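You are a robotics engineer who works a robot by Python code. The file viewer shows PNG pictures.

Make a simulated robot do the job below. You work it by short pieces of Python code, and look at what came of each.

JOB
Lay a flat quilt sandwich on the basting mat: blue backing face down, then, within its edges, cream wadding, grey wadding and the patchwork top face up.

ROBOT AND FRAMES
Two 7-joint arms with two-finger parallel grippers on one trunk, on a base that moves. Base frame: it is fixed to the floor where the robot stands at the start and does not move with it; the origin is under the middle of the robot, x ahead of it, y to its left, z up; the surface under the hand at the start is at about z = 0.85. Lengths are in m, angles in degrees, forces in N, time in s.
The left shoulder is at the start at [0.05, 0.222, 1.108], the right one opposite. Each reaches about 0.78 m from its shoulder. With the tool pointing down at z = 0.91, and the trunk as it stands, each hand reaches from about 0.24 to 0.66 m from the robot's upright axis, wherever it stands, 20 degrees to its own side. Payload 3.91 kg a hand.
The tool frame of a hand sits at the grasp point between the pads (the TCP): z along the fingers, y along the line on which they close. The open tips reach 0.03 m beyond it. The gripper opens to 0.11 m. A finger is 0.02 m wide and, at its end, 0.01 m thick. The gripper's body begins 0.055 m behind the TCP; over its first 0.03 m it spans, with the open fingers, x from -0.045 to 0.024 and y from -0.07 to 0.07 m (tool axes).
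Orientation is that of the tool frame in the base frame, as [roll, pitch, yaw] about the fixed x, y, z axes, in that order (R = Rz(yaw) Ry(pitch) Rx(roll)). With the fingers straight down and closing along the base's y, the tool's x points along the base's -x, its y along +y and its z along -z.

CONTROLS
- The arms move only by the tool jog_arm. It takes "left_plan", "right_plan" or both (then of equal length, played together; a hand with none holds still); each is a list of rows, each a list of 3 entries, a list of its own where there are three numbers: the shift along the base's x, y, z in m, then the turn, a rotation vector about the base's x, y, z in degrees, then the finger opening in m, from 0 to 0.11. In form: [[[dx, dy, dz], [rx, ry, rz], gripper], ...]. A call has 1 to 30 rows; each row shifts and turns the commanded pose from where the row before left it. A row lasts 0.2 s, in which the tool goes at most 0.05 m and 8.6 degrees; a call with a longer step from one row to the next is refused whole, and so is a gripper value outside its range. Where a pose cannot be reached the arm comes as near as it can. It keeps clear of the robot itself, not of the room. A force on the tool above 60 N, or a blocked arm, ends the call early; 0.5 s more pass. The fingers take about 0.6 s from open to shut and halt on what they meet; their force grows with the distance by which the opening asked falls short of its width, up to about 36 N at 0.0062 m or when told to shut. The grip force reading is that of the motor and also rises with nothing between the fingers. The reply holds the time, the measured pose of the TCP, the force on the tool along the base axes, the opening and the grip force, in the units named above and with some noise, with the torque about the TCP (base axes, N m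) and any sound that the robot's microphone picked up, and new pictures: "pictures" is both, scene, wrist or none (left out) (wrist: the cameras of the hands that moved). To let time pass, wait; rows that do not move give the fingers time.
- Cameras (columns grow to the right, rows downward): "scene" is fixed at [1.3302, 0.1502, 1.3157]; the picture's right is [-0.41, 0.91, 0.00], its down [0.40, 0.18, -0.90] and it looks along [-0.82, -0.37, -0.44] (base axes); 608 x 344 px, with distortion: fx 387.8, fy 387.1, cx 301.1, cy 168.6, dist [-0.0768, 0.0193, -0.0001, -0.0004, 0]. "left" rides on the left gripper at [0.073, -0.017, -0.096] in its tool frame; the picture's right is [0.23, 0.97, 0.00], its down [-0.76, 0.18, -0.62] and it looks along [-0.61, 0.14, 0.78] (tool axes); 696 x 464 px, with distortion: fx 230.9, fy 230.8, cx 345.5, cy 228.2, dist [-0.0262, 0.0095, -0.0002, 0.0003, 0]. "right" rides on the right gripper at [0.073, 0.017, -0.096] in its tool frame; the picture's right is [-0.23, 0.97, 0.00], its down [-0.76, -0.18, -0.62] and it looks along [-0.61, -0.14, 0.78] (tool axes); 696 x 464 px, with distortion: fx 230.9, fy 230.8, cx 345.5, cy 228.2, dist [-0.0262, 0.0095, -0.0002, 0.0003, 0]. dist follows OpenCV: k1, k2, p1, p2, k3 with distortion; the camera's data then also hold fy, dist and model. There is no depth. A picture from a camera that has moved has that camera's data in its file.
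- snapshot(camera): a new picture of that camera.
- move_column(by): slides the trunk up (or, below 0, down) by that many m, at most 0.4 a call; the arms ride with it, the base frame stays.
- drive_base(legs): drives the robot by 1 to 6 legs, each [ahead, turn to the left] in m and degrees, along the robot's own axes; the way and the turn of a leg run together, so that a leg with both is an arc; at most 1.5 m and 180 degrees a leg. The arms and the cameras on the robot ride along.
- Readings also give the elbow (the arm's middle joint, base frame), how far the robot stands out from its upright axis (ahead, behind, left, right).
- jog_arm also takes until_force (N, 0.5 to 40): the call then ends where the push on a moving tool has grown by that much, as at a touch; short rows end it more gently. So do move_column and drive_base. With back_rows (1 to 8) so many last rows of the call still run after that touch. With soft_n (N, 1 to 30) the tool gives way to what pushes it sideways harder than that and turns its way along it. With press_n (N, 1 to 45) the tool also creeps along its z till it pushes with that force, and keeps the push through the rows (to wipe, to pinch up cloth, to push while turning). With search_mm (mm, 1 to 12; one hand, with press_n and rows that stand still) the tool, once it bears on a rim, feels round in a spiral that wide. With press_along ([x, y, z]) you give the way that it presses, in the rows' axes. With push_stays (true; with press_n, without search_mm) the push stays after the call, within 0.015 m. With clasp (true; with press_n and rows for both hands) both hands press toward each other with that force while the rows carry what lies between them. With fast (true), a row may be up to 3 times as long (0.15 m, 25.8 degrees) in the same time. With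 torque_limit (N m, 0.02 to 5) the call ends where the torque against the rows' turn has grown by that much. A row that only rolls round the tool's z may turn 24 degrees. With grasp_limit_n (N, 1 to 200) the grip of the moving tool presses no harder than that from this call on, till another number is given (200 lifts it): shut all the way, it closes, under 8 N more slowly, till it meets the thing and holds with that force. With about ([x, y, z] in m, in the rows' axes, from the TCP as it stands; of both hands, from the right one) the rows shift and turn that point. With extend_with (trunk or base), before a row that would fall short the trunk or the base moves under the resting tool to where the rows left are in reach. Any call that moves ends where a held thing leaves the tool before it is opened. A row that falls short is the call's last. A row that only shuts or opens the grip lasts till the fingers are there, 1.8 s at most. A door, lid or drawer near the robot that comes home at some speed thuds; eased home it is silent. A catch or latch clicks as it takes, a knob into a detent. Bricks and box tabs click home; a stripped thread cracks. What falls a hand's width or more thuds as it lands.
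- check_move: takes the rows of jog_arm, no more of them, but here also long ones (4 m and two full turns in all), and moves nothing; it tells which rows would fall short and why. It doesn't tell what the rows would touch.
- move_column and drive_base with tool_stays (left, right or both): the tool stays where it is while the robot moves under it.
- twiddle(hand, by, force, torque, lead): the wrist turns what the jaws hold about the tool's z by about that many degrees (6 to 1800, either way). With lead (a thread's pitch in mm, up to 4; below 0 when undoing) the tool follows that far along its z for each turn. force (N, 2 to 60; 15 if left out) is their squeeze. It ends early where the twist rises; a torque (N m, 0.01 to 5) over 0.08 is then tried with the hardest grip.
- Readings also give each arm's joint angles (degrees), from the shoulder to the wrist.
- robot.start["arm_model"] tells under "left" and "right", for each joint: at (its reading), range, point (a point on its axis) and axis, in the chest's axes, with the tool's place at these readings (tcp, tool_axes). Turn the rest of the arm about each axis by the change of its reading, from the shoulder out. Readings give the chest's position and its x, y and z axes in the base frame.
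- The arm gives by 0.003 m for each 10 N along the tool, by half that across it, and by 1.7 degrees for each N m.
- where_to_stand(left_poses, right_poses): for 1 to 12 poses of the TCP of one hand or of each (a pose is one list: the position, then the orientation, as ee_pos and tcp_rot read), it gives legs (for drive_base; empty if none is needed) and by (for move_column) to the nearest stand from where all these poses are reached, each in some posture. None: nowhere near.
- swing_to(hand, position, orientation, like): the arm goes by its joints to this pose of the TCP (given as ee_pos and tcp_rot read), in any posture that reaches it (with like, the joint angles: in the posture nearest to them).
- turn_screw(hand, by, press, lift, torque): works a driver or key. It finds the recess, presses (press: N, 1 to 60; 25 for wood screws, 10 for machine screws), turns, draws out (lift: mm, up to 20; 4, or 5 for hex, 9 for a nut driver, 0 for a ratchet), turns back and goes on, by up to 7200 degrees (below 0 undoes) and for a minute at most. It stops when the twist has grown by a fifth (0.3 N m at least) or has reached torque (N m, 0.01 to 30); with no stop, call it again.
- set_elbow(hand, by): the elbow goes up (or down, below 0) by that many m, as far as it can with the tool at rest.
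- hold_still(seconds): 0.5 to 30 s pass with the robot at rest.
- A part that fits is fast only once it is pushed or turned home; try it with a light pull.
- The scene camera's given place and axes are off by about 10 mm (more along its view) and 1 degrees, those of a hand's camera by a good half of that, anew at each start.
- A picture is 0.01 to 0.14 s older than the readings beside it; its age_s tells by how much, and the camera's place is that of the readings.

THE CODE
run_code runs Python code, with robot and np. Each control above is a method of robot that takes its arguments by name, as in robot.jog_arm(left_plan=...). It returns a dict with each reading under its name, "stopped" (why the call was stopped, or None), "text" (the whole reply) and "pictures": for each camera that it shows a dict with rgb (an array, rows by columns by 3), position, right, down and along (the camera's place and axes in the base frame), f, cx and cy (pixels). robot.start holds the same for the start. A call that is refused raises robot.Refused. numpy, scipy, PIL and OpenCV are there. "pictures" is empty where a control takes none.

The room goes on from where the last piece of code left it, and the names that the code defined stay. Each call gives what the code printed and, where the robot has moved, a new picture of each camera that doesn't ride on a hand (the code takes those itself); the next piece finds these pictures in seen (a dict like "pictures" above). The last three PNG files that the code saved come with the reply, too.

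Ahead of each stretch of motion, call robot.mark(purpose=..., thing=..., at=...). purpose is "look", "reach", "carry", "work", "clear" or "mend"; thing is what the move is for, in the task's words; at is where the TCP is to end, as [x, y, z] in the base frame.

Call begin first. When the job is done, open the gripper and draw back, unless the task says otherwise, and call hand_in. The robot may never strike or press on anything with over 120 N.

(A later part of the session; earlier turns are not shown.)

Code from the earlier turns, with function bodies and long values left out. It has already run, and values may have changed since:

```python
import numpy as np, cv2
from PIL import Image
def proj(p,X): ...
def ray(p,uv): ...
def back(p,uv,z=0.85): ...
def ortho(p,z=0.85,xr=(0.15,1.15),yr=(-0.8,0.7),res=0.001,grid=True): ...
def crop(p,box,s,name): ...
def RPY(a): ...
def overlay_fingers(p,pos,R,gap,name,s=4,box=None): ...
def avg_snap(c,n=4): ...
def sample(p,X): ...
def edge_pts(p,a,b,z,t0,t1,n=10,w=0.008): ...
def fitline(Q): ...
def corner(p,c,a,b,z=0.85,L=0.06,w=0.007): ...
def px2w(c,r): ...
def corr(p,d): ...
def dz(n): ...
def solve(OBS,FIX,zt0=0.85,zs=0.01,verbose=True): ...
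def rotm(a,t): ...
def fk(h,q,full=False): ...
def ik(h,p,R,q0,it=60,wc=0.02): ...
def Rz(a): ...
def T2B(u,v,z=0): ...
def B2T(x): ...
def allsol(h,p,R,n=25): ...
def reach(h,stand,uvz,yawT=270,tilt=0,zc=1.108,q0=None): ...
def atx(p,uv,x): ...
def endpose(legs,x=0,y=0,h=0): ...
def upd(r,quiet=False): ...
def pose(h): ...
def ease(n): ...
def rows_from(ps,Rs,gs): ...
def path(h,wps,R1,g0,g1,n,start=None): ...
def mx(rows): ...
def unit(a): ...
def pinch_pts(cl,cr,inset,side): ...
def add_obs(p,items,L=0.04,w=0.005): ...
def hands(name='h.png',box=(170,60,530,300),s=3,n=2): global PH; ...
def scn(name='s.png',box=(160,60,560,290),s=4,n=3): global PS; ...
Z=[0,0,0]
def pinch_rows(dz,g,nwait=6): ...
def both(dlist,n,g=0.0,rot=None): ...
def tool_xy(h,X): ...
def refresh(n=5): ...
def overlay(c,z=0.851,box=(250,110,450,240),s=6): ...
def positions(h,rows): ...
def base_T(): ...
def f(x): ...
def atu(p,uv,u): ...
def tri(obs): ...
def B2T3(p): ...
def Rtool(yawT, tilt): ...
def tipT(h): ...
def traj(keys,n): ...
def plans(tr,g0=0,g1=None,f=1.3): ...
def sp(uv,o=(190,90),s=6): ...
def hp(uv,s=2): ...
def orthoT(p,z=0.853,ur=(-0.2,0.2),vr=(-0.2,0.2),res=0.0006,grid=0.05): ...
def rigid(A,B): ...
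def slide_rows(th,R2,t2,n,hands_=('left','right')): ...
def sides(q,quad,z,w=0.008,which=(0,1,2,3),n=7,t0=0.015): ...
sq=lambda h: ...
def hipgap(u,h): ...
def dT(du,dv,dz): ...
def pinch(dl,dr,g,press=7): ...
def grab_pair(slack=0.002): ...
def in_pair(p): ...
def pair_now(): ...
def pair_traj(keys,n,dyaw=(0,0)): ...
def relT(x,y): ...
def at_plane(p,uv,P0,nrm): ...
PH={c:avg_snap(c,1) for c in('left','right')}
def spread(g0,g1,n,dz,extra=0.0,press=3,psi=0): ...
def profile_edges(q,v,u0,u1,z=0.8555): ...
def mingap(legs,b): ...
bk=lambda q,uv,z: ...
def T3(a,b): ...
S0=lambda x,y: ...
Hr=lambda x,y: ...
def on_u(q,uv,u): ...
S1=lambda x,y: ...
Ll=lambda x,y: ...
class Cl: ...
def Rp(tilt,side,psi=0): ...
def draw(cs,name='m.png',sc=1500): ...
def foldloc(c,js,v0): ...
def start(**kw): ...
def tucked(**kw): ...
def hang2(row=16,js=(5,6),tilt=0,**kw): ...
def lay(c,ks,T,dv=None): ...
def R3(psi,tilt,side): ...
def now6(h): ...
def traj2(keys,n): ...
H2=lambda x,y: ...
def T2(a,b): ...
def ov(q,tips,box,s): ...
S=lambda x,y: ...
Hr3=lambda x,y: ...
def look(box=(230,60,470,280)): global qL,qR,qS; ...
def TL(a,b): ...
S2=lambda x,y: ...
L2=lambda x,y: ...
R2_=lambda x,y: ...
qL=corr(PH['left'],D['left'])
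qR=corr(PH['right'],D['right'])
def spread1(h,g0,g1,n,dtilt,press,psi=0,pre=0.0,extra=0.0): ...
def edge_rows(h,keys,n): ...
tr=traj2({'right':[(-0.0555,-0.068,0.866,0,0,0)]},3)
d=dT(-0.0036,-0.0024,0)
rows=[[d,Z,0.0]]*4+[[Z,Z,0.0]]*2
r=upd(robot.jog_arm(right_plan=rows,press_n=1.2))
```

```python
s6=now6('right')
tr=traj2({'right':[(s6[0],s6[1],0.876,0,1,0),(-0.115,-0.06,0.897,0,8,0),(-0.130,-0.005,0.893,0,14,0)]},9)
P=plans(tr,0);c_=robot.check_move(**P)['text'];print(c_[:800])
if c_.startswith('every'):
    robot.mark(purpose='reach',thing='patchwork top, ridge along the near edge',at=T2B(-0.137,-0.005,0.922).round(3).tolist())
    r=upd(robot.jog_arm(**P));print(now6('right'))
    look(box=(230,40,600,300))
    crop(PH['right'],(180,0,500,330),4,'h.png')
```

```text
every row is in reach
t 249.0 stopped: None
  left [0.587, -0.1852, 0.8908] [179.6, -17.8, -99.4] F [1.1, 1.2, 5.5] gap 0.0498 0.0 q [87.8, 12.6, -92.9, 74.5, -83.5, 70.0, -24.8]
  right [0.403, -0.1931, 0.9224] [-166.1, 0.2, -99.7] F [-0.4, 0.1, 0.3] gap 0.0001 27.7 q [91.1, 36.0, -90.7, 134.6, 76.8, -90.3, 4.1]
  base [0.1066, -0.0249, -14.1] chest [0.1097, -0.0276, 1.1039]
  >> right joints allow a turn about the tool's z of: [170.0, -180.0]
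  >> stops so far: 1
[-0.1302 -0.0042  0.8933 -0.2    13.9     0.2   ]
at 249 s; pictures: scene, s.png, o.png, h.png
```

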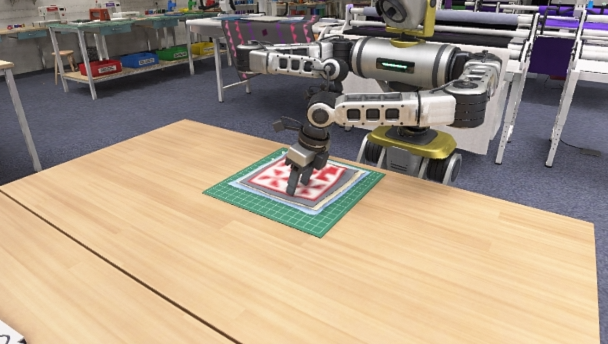

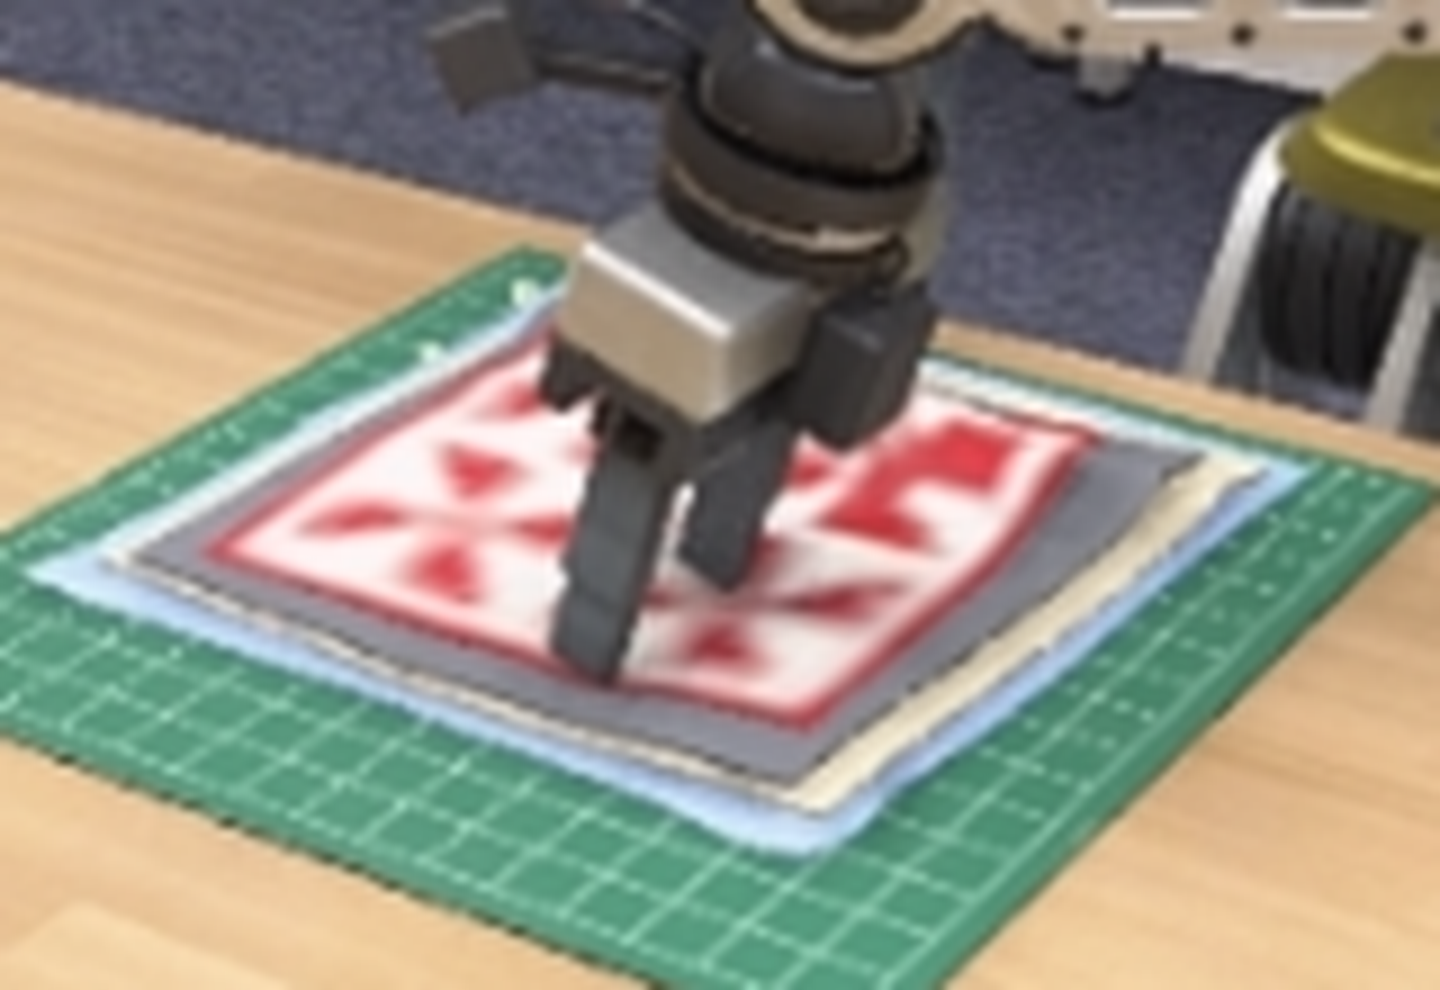

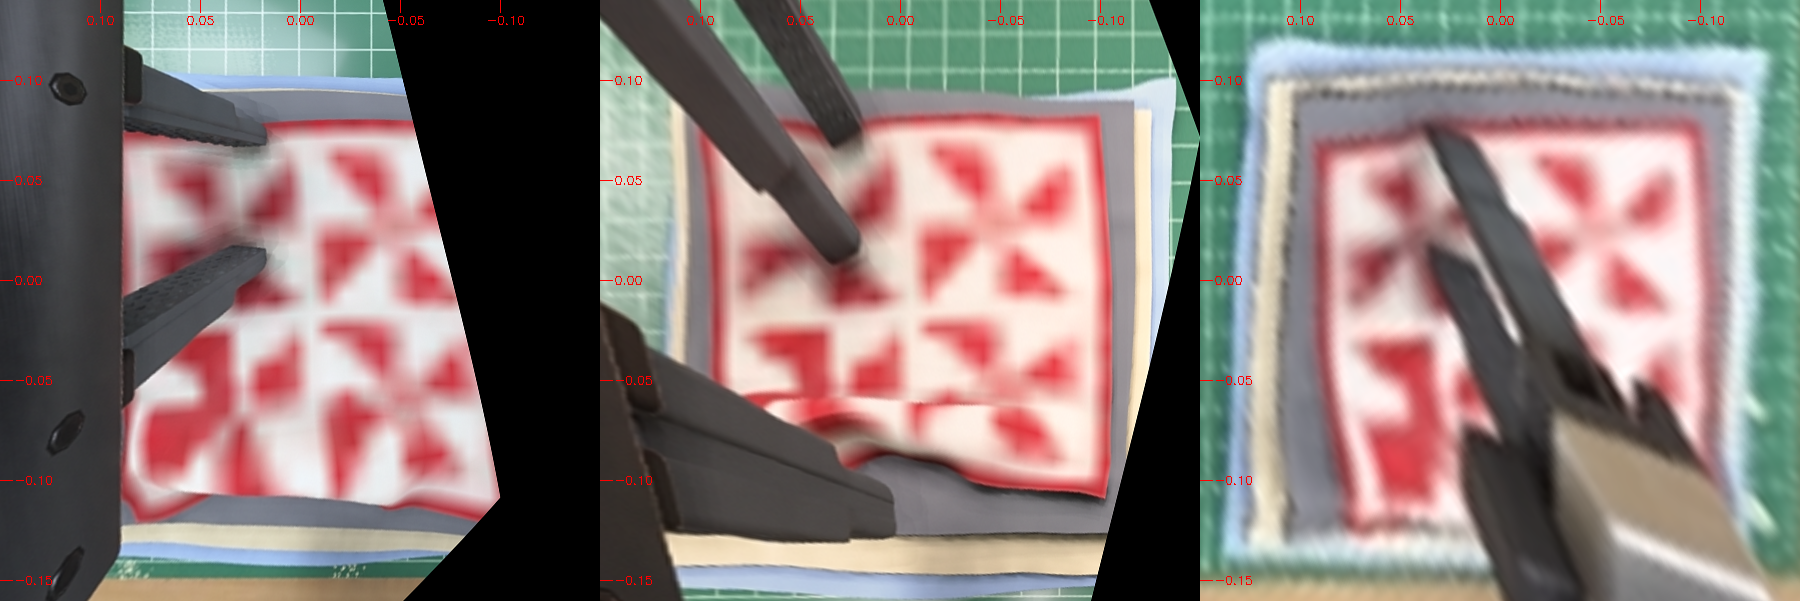

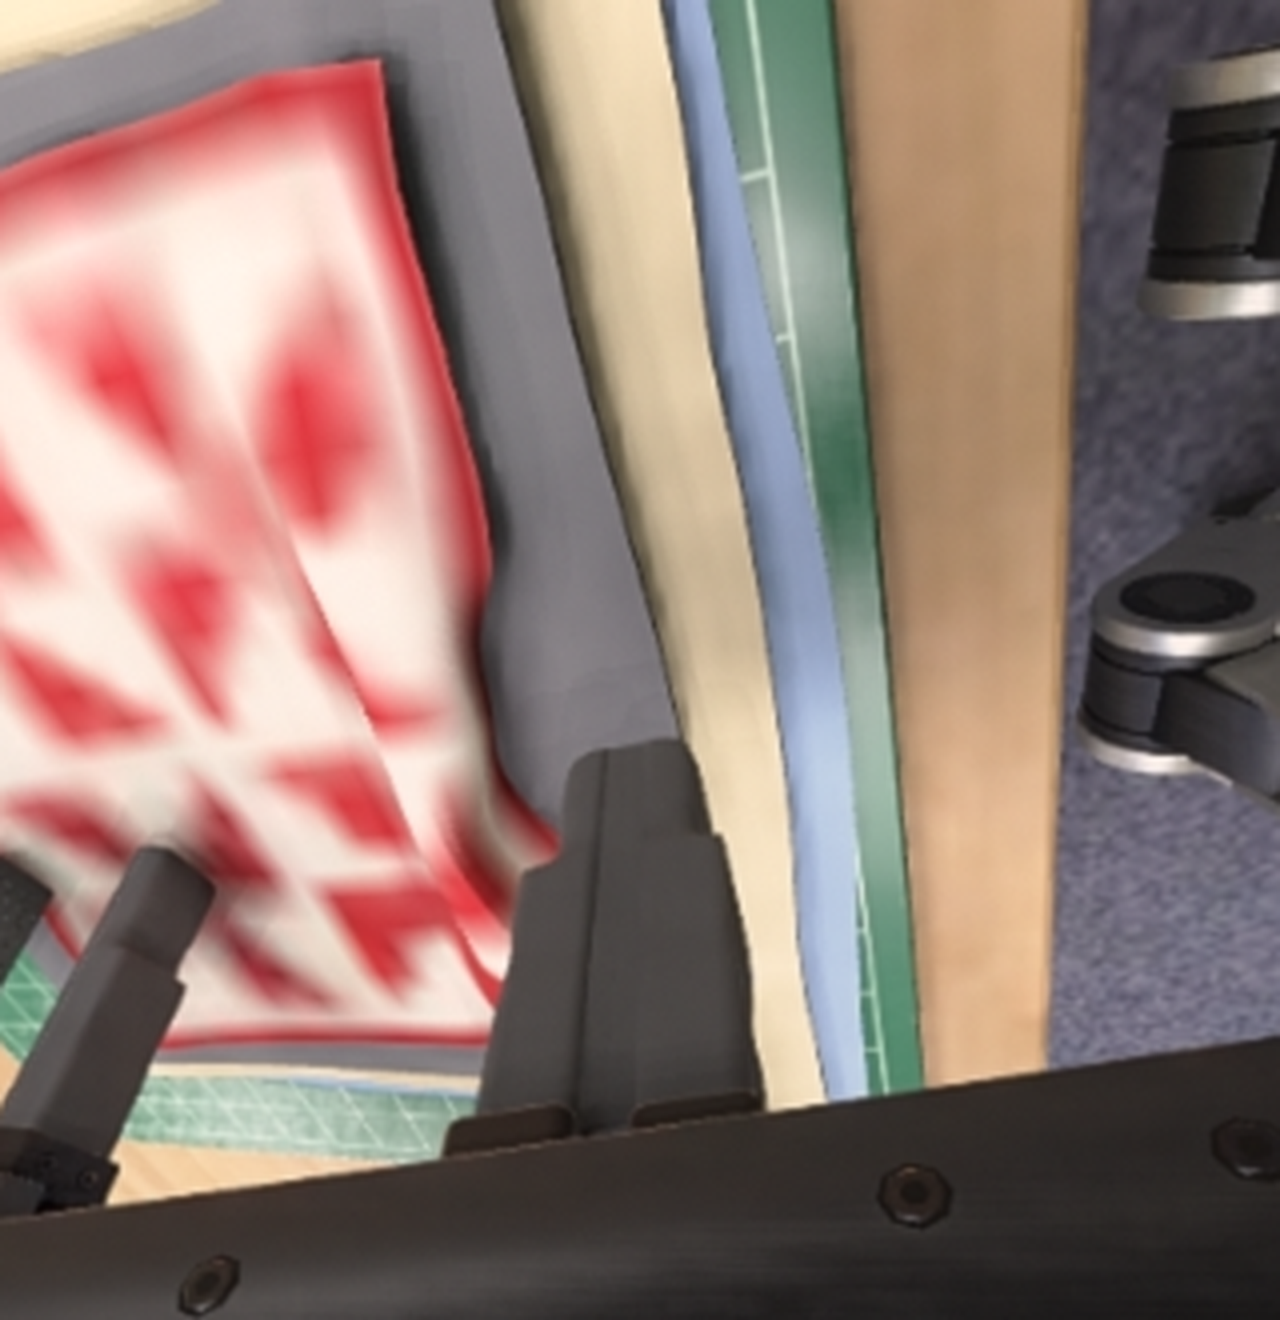

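```python
for v,tl,sd in((-0.002,0,0),(-0.006,3,4),(-0.008,4,8),(-0.014,4,8),(-0.02,4,8)):
    tr=traj2({'right':[(-0.112,v,0.880,0,tl+3,sd),(-0.100,v,0.875,0,tl,sd),(-0.081,v,0.8655,0,tl,sd)]},8)
    print(v,tl,sd,robot.check_move(**plans(tr,0))['text'][:260])
Hr4=lambda x,y:sp((x,y),(180,0),4)
print([bk(qR,Hr4(*p),0.861) for p in((490,590),(483,660),(497,760),(520,810),(555,850))])
```

```text
-0.002 0 0 every row is in reach
-0.006 3 4 every row is in reach
-0.008 4 8 every row is in reach
-0.014 4 8 every row is in reach
-0.02 4 8 every row is in reach
[array([-0.0986, -0.0312,  0.861 ]), array([-0.0921, -0.0182,  0.861 ]), array([-0.0869,  0.0038,  0.861 ]), array([-0.0878,  0.0165,  0.861 ]), array([-0.0925,  0.0276,  0.861 ])]
at 249 s; pictures: scene
```

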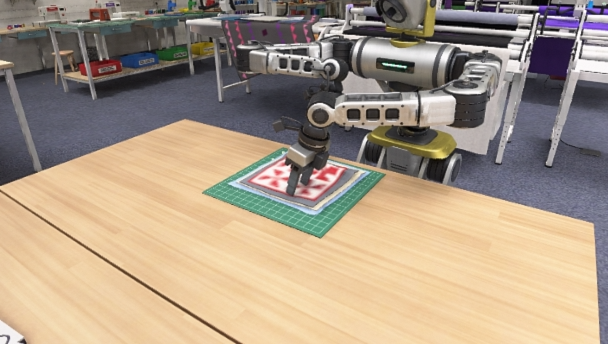

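```python
v=-0.003
tr=traj2({'right':[(-0.112,v,0.881,0,5,2),(-0.099,v,0.8755,0,2,2),(-0.078,v,0.866,0,1,2)]},8)
robot.mark(purpose='work',thing='patchwork top, smooth the near edge',at=T2B(-0.108,v,0.892).round(3).tolist())
r=upd(robot.jog_arm(**plans(tr,0)));print(now6('right'))
look(box=(230,40,600,300))
Image.fromarray(np.hstack([cv2.resize(PH['right']['rgb'][60:300,260:460],None,fx=4,fy=4,interpolation=cv2.INTER_CUBIC),cv2.resize(PH['left']['rgb'][60:300,440:640],None,fx=4,fy=4,interpolation=cv2.INTER_CUBIC)])).save('h.png')
```

```text
t 251.0 stopped: None
  left [0.5869, -0.1853, 0.8908] [179.7, -17.8, -99.4] F [0.6, 1.1, 6.3] gap 0.0498 0.1 q [88.6, 12.6, -93.2, 74.7, -82.9, 70.1, -24.6]
  right [0.4602, -0.2018, 0.8948] [-179.0, 1.8, -99.5] F [0.1, 0.6, 0.4] gap 0.0001 27.7 q [88.8, 33.3, -91.6, 112.9, 87.6, -86.3, -15.1]
  base [0.1066, -0.0249, -14.1] chest [0.1095, -0.0271, 1.0989]
  >> right joints allow a turn about the tool's z of: [190.0, -150.0]
  >> stops so far: 1
[-0.079  -0.0024  0.8648  0.      1.      1.8   ]
at 251 s; pictures: scene, s.png, o.png, h.png
```

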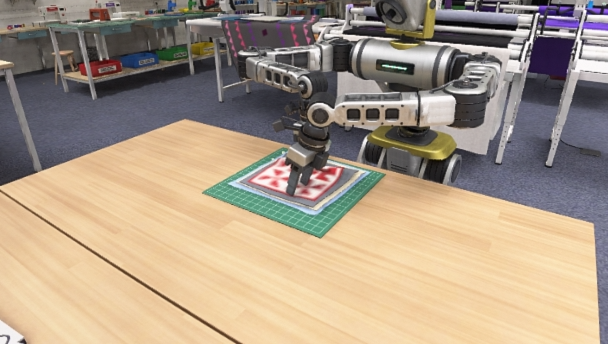

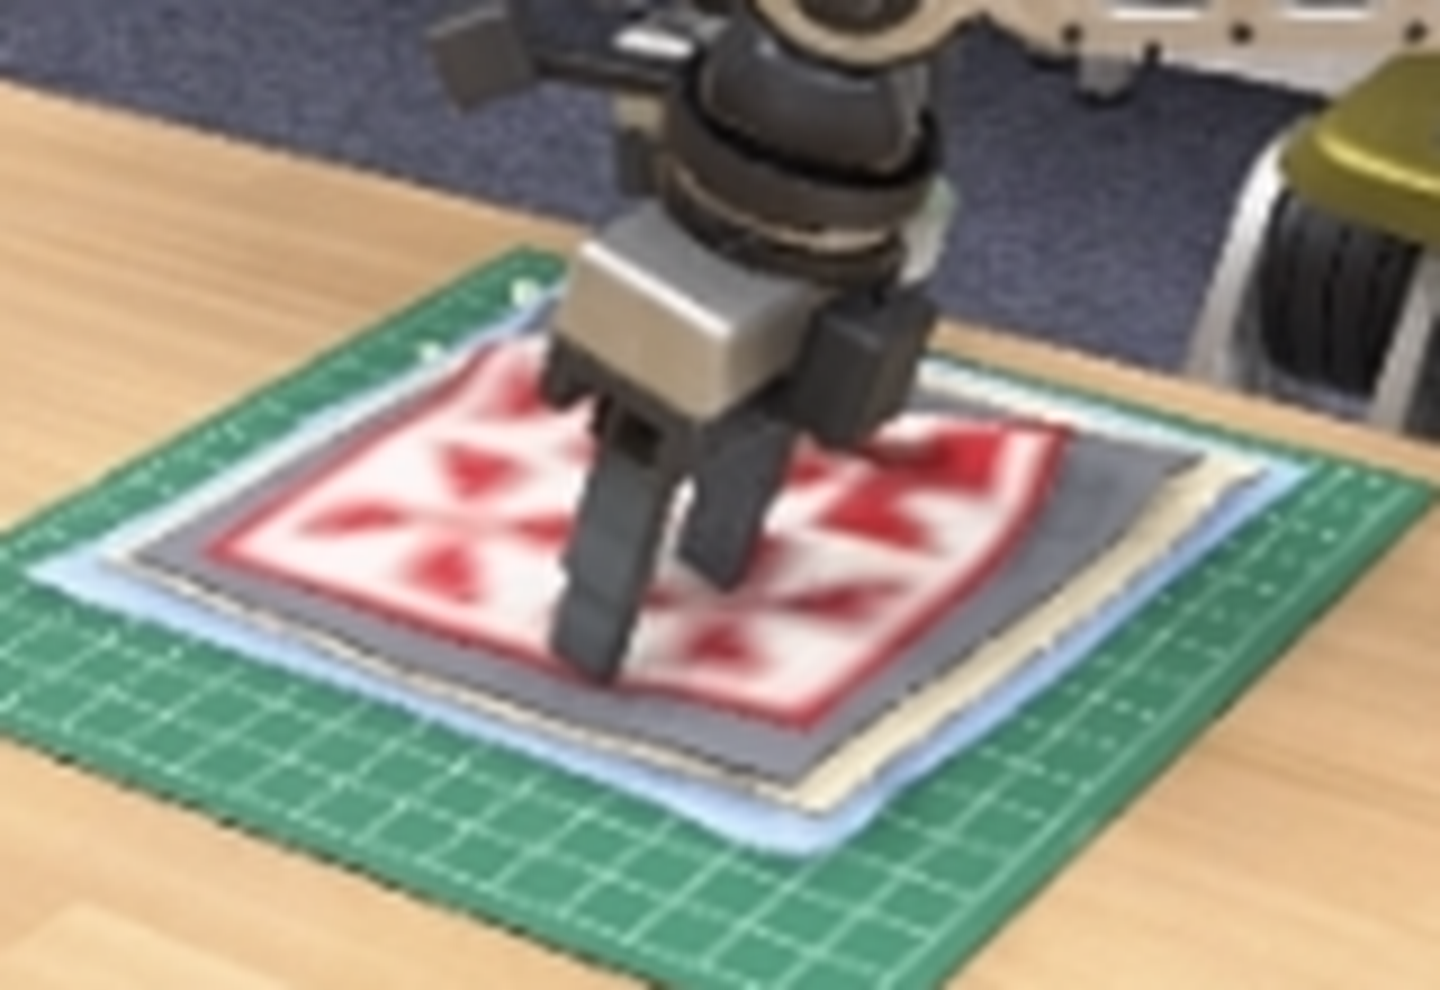

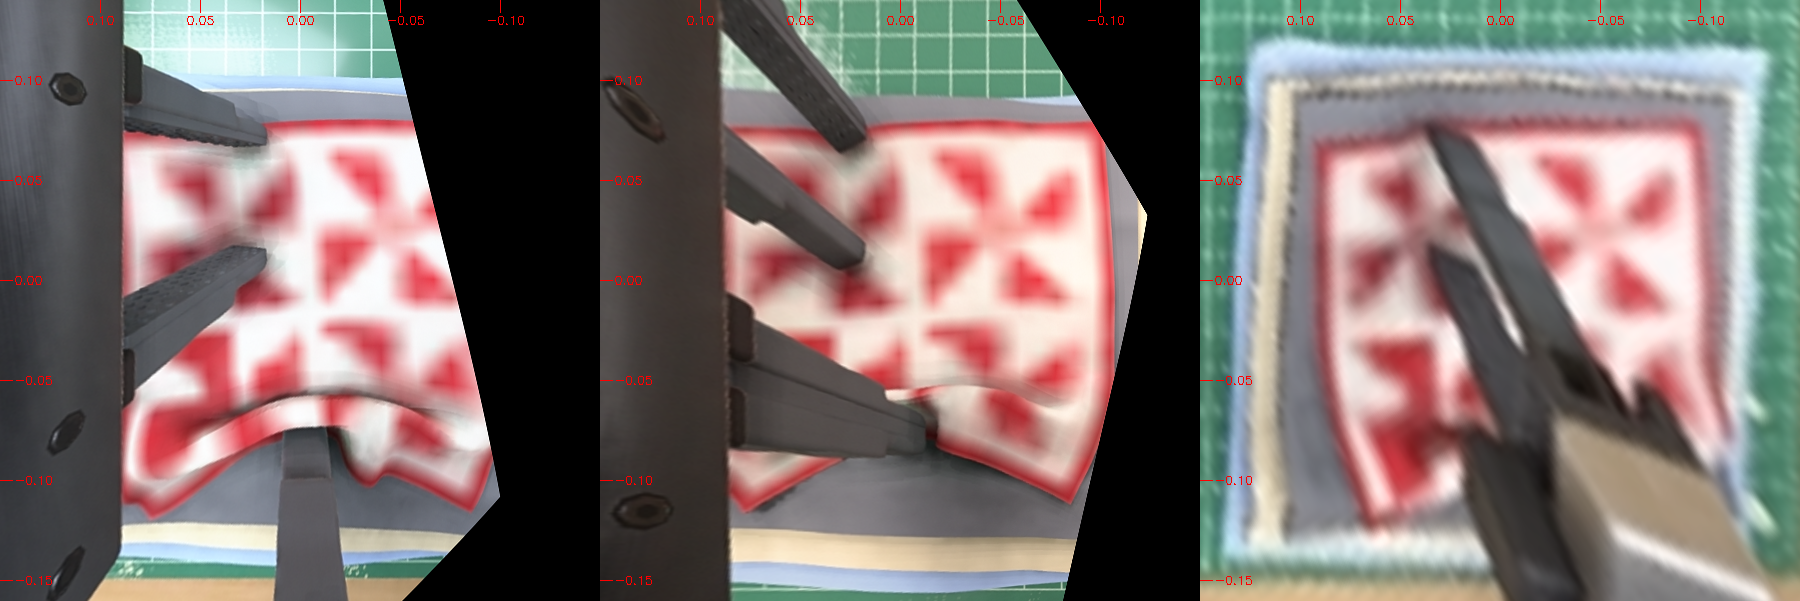

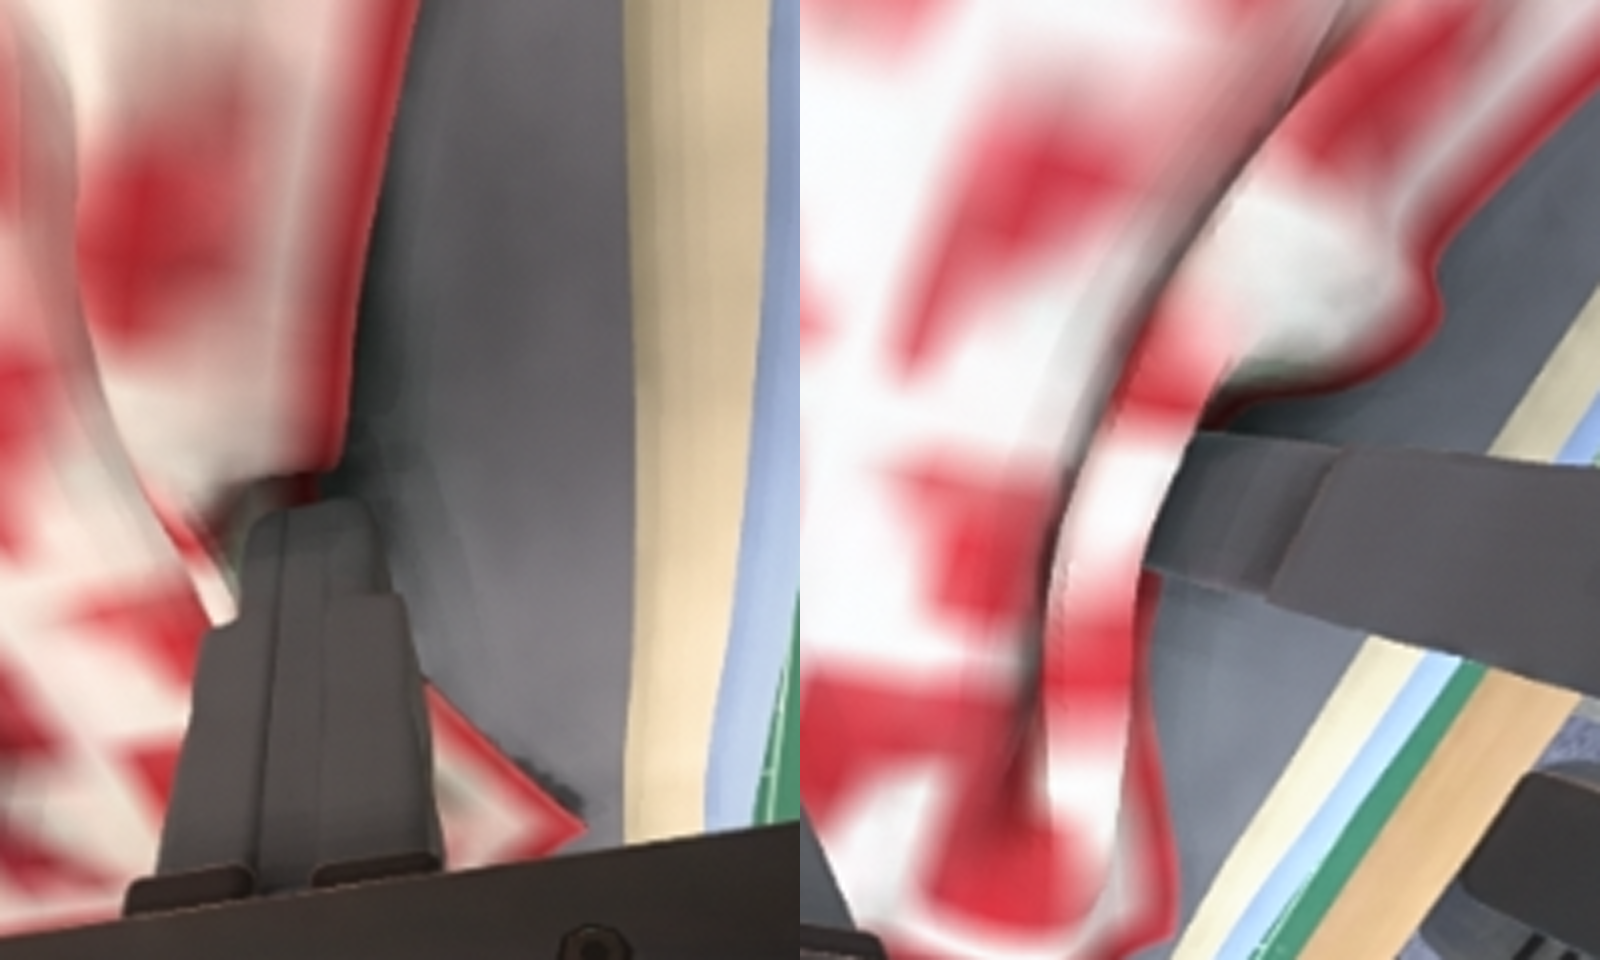

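```python
import inspect
print(now6('right'), now6('left'))
```

```text
[-0.079  -0.0024  0.8648  0.      1.      1.8   ] [  0.0426   0.0246   0.8622   0.1     -0.3    -17.8   ]
at 251 s; pictures: none, as the robot has not moved
```

```python
look()
```

```text
at 251 s; pictures: h.png, s.png, o.png
```

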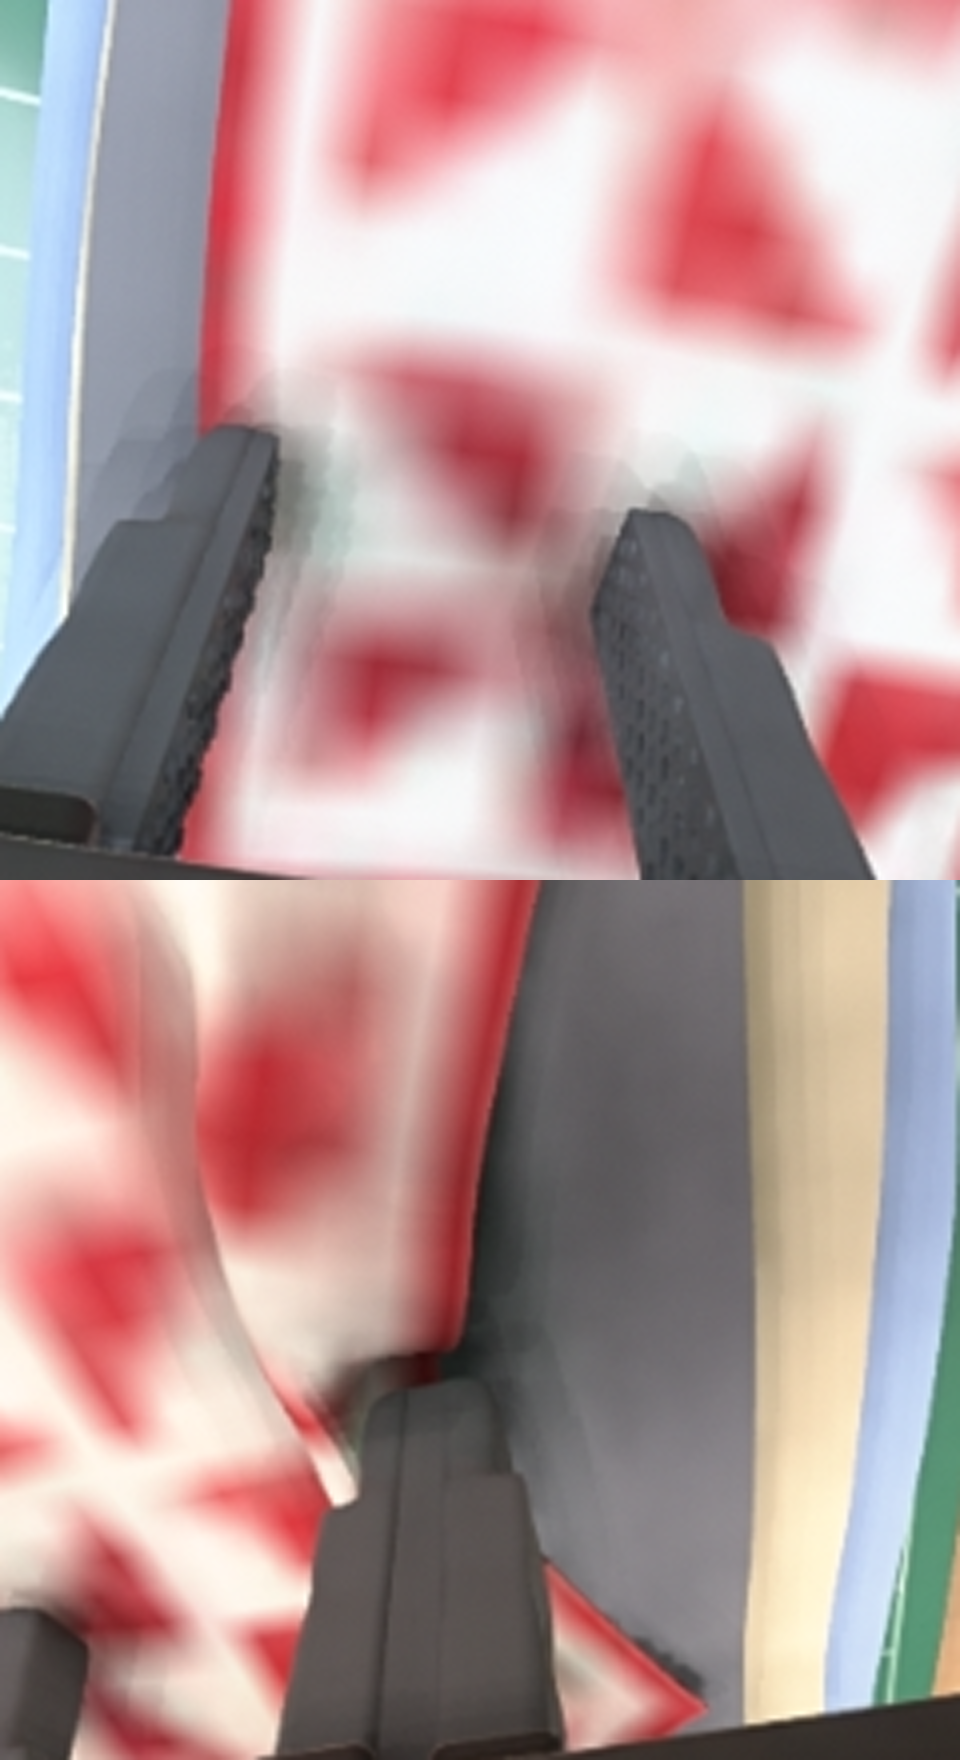

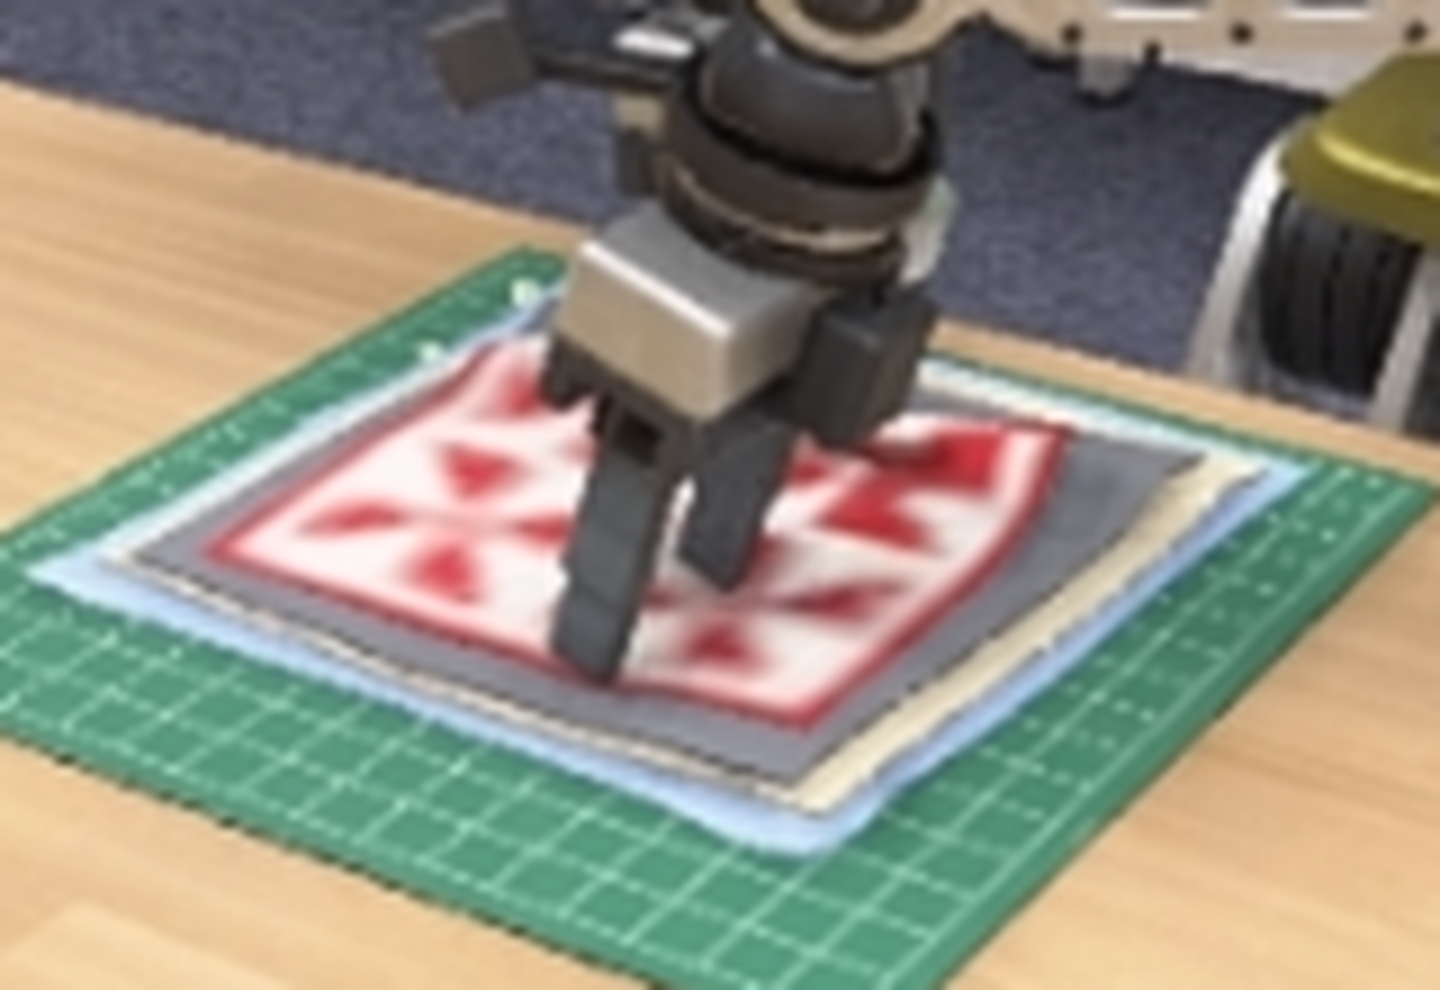

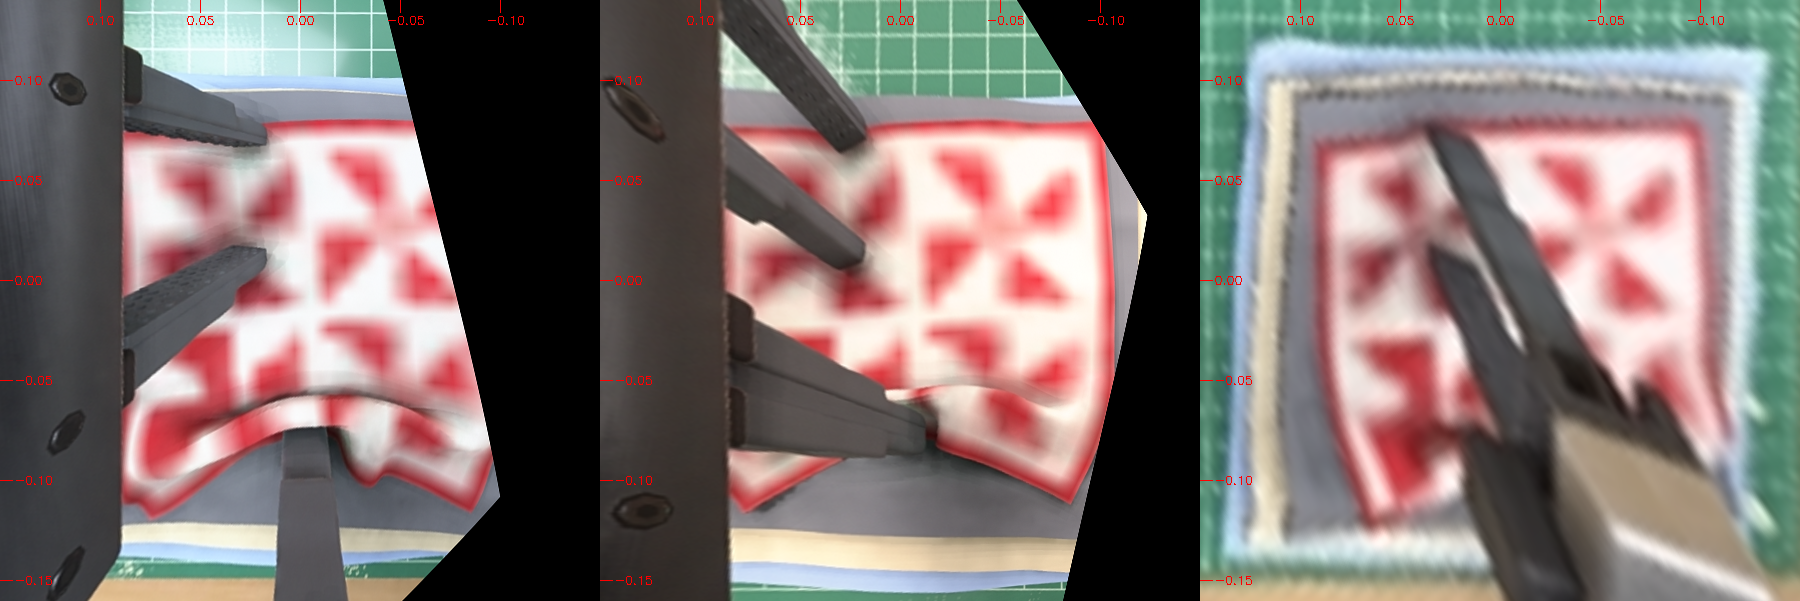

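```python
Image.fromarray(PH['left']['rgb']).resize((1392,928),Image.BICUBIC).save('a.png')
Image.fromarray(PH['right']['rgb']).resize((1392,928),Image.BICUBIC).save('b.png')
Image.fromarray(np.hstack([orthoT(q,0.863,(-0.14,-0.03),(-0.07,0.07),0.00016,grid=0.01) for q in(qL,qR)])).save('o.png')
```

```text
at 251 s; pictures: a.png, b.png, o.png
```

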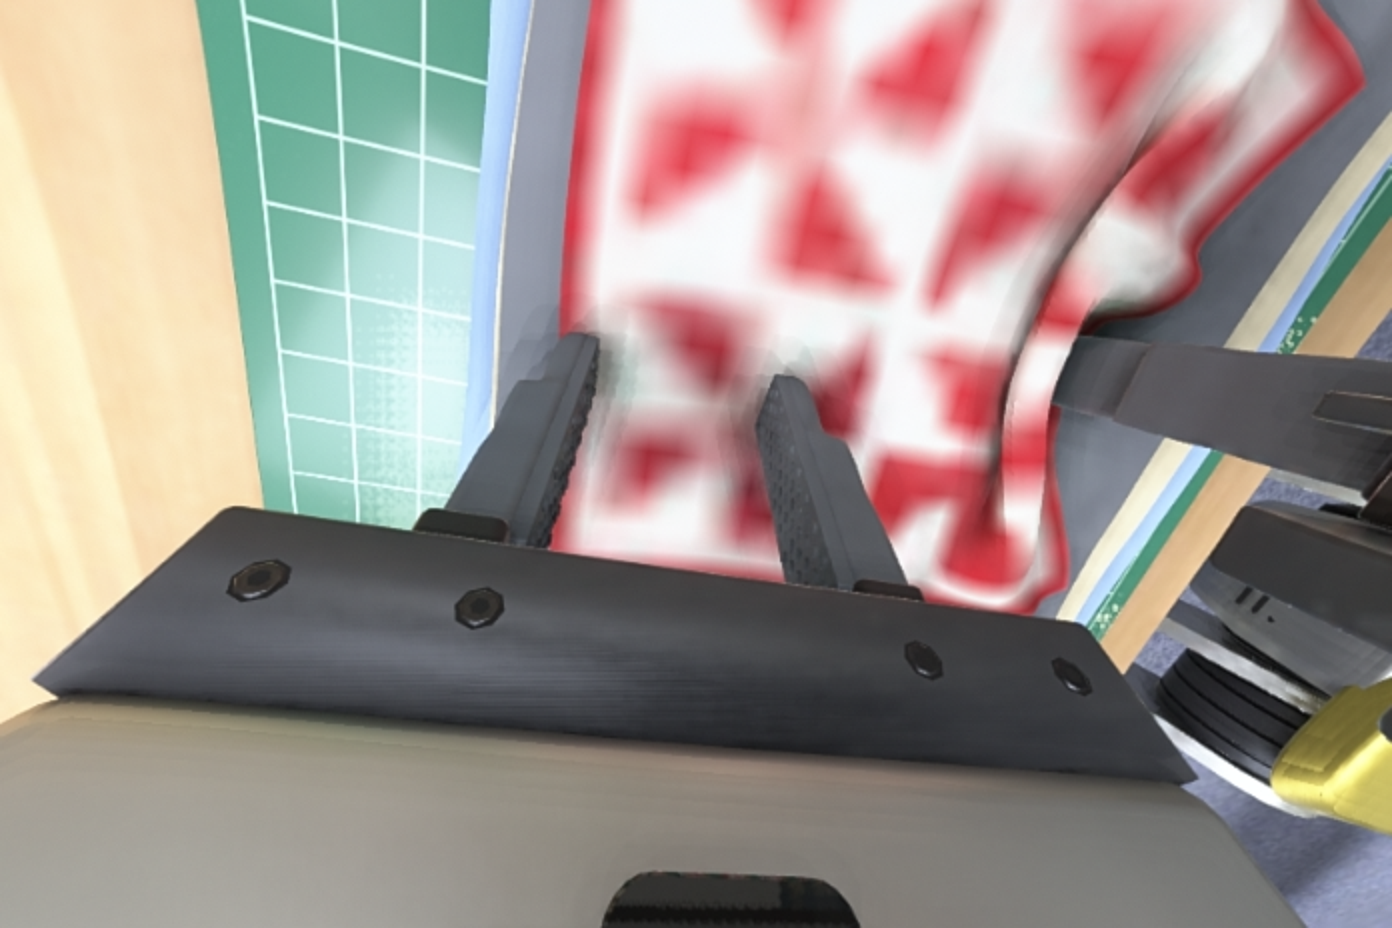

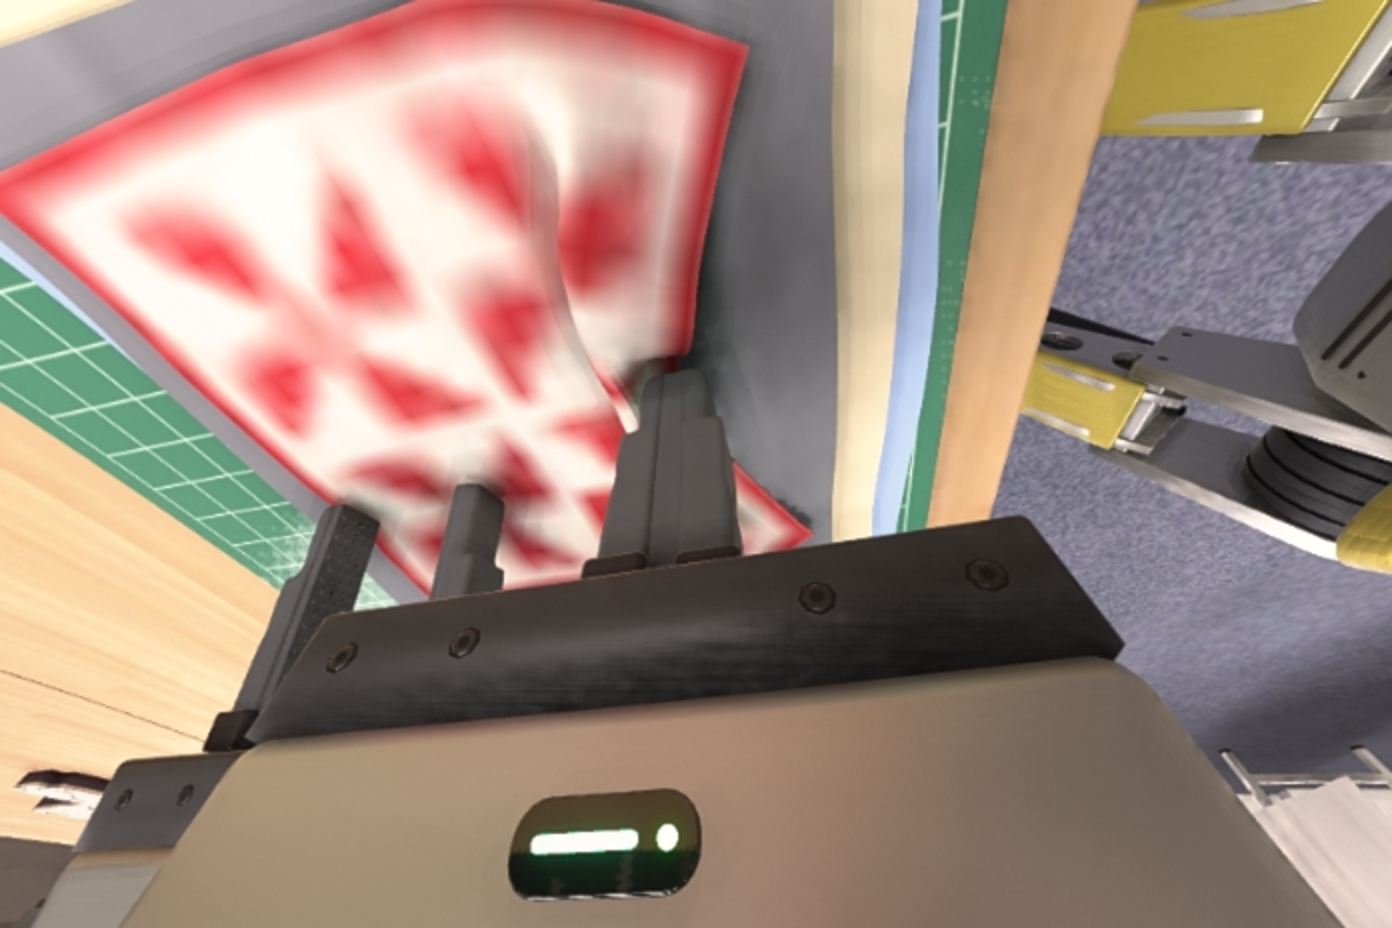

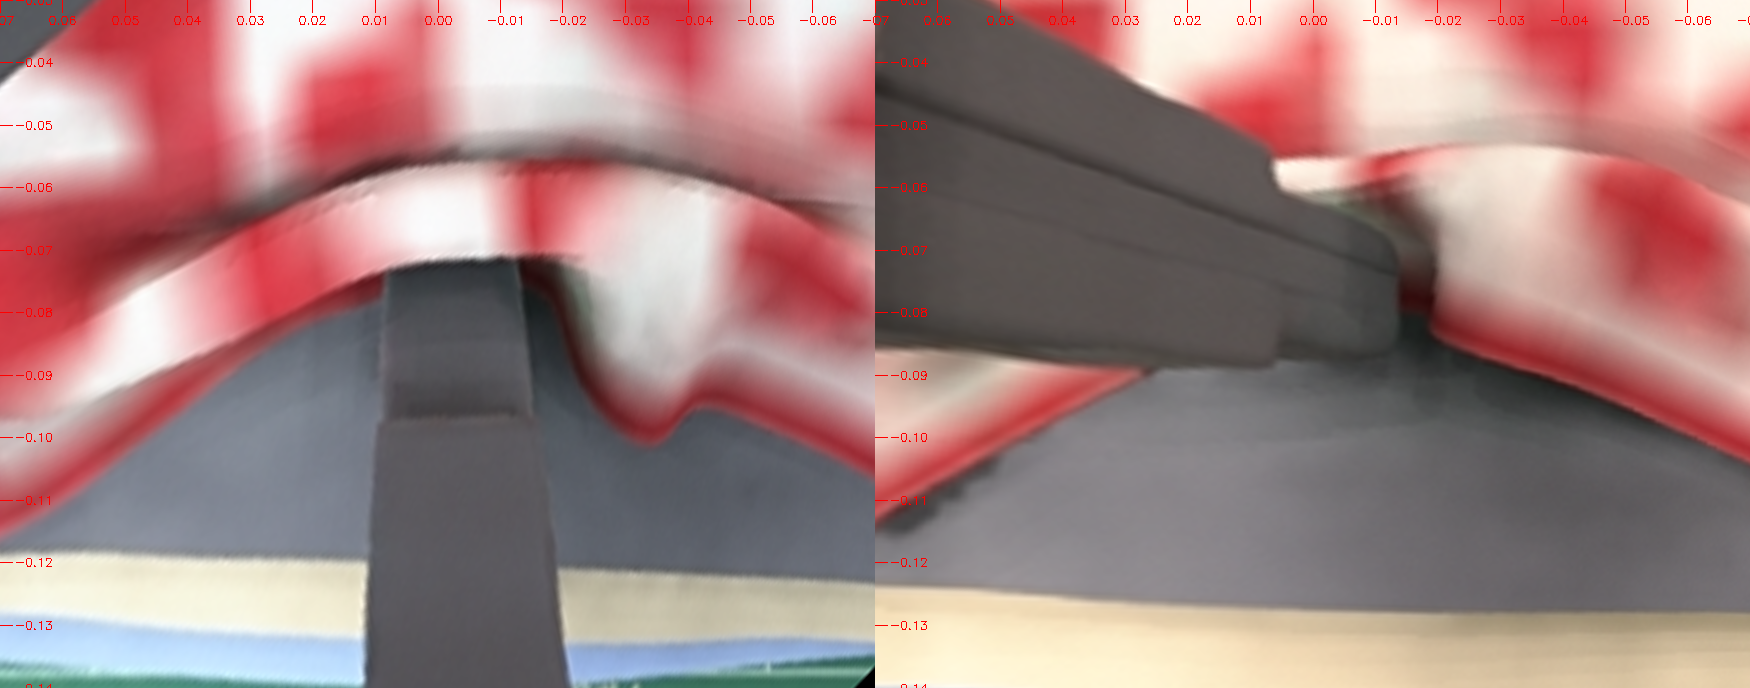

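```python
robot.mark(purpose='work',thing='patchwork top',at=T2B(-0.112,-0.002,0.892).round(3).tolist())
r=upd(robot.jog_arm(right_plan=[[dT(0.001,0,-0.003),Z,0]]+[[Z,Z,0]]*3+[[dT(-0.004,0,0),Z,0]]*4+[[Z,Z,0]],press_n=1.2))
print(now6('right'))
look()
```

```text
t 253.0 stopped: None
  left [0.5869, -0.1853, 0.8908] [179.7, -17.8, -99.4] F [0.7, 1.5, 7.0] gap 0.0498 0.1 q [88.6, 12.6, -93.2, 74.7, -82.9, 70.1, -24.6]
  right [0.4464, -0.2011, 0.8921] [-178.7, 1.8, -99.5] F [-0.1, -1.0, 0.9] gap 0.0001 27.8 q [88.2, 34.3, -91.8, 116.4, 86.6, -86.2, -12.4]
  base [0.1066, -0.0249, -14.1] chest [0.1094, -0.027, 1.0989]
  >> right joints allow a turn about the tool's z of: [180.0, -160.0]
  >> stops so far: 1
[-0.0926 -0.004   0.8621  0.      1.3     1.8   ]
at 253 s; pictures: scene, h.png, s.png, o.png
```

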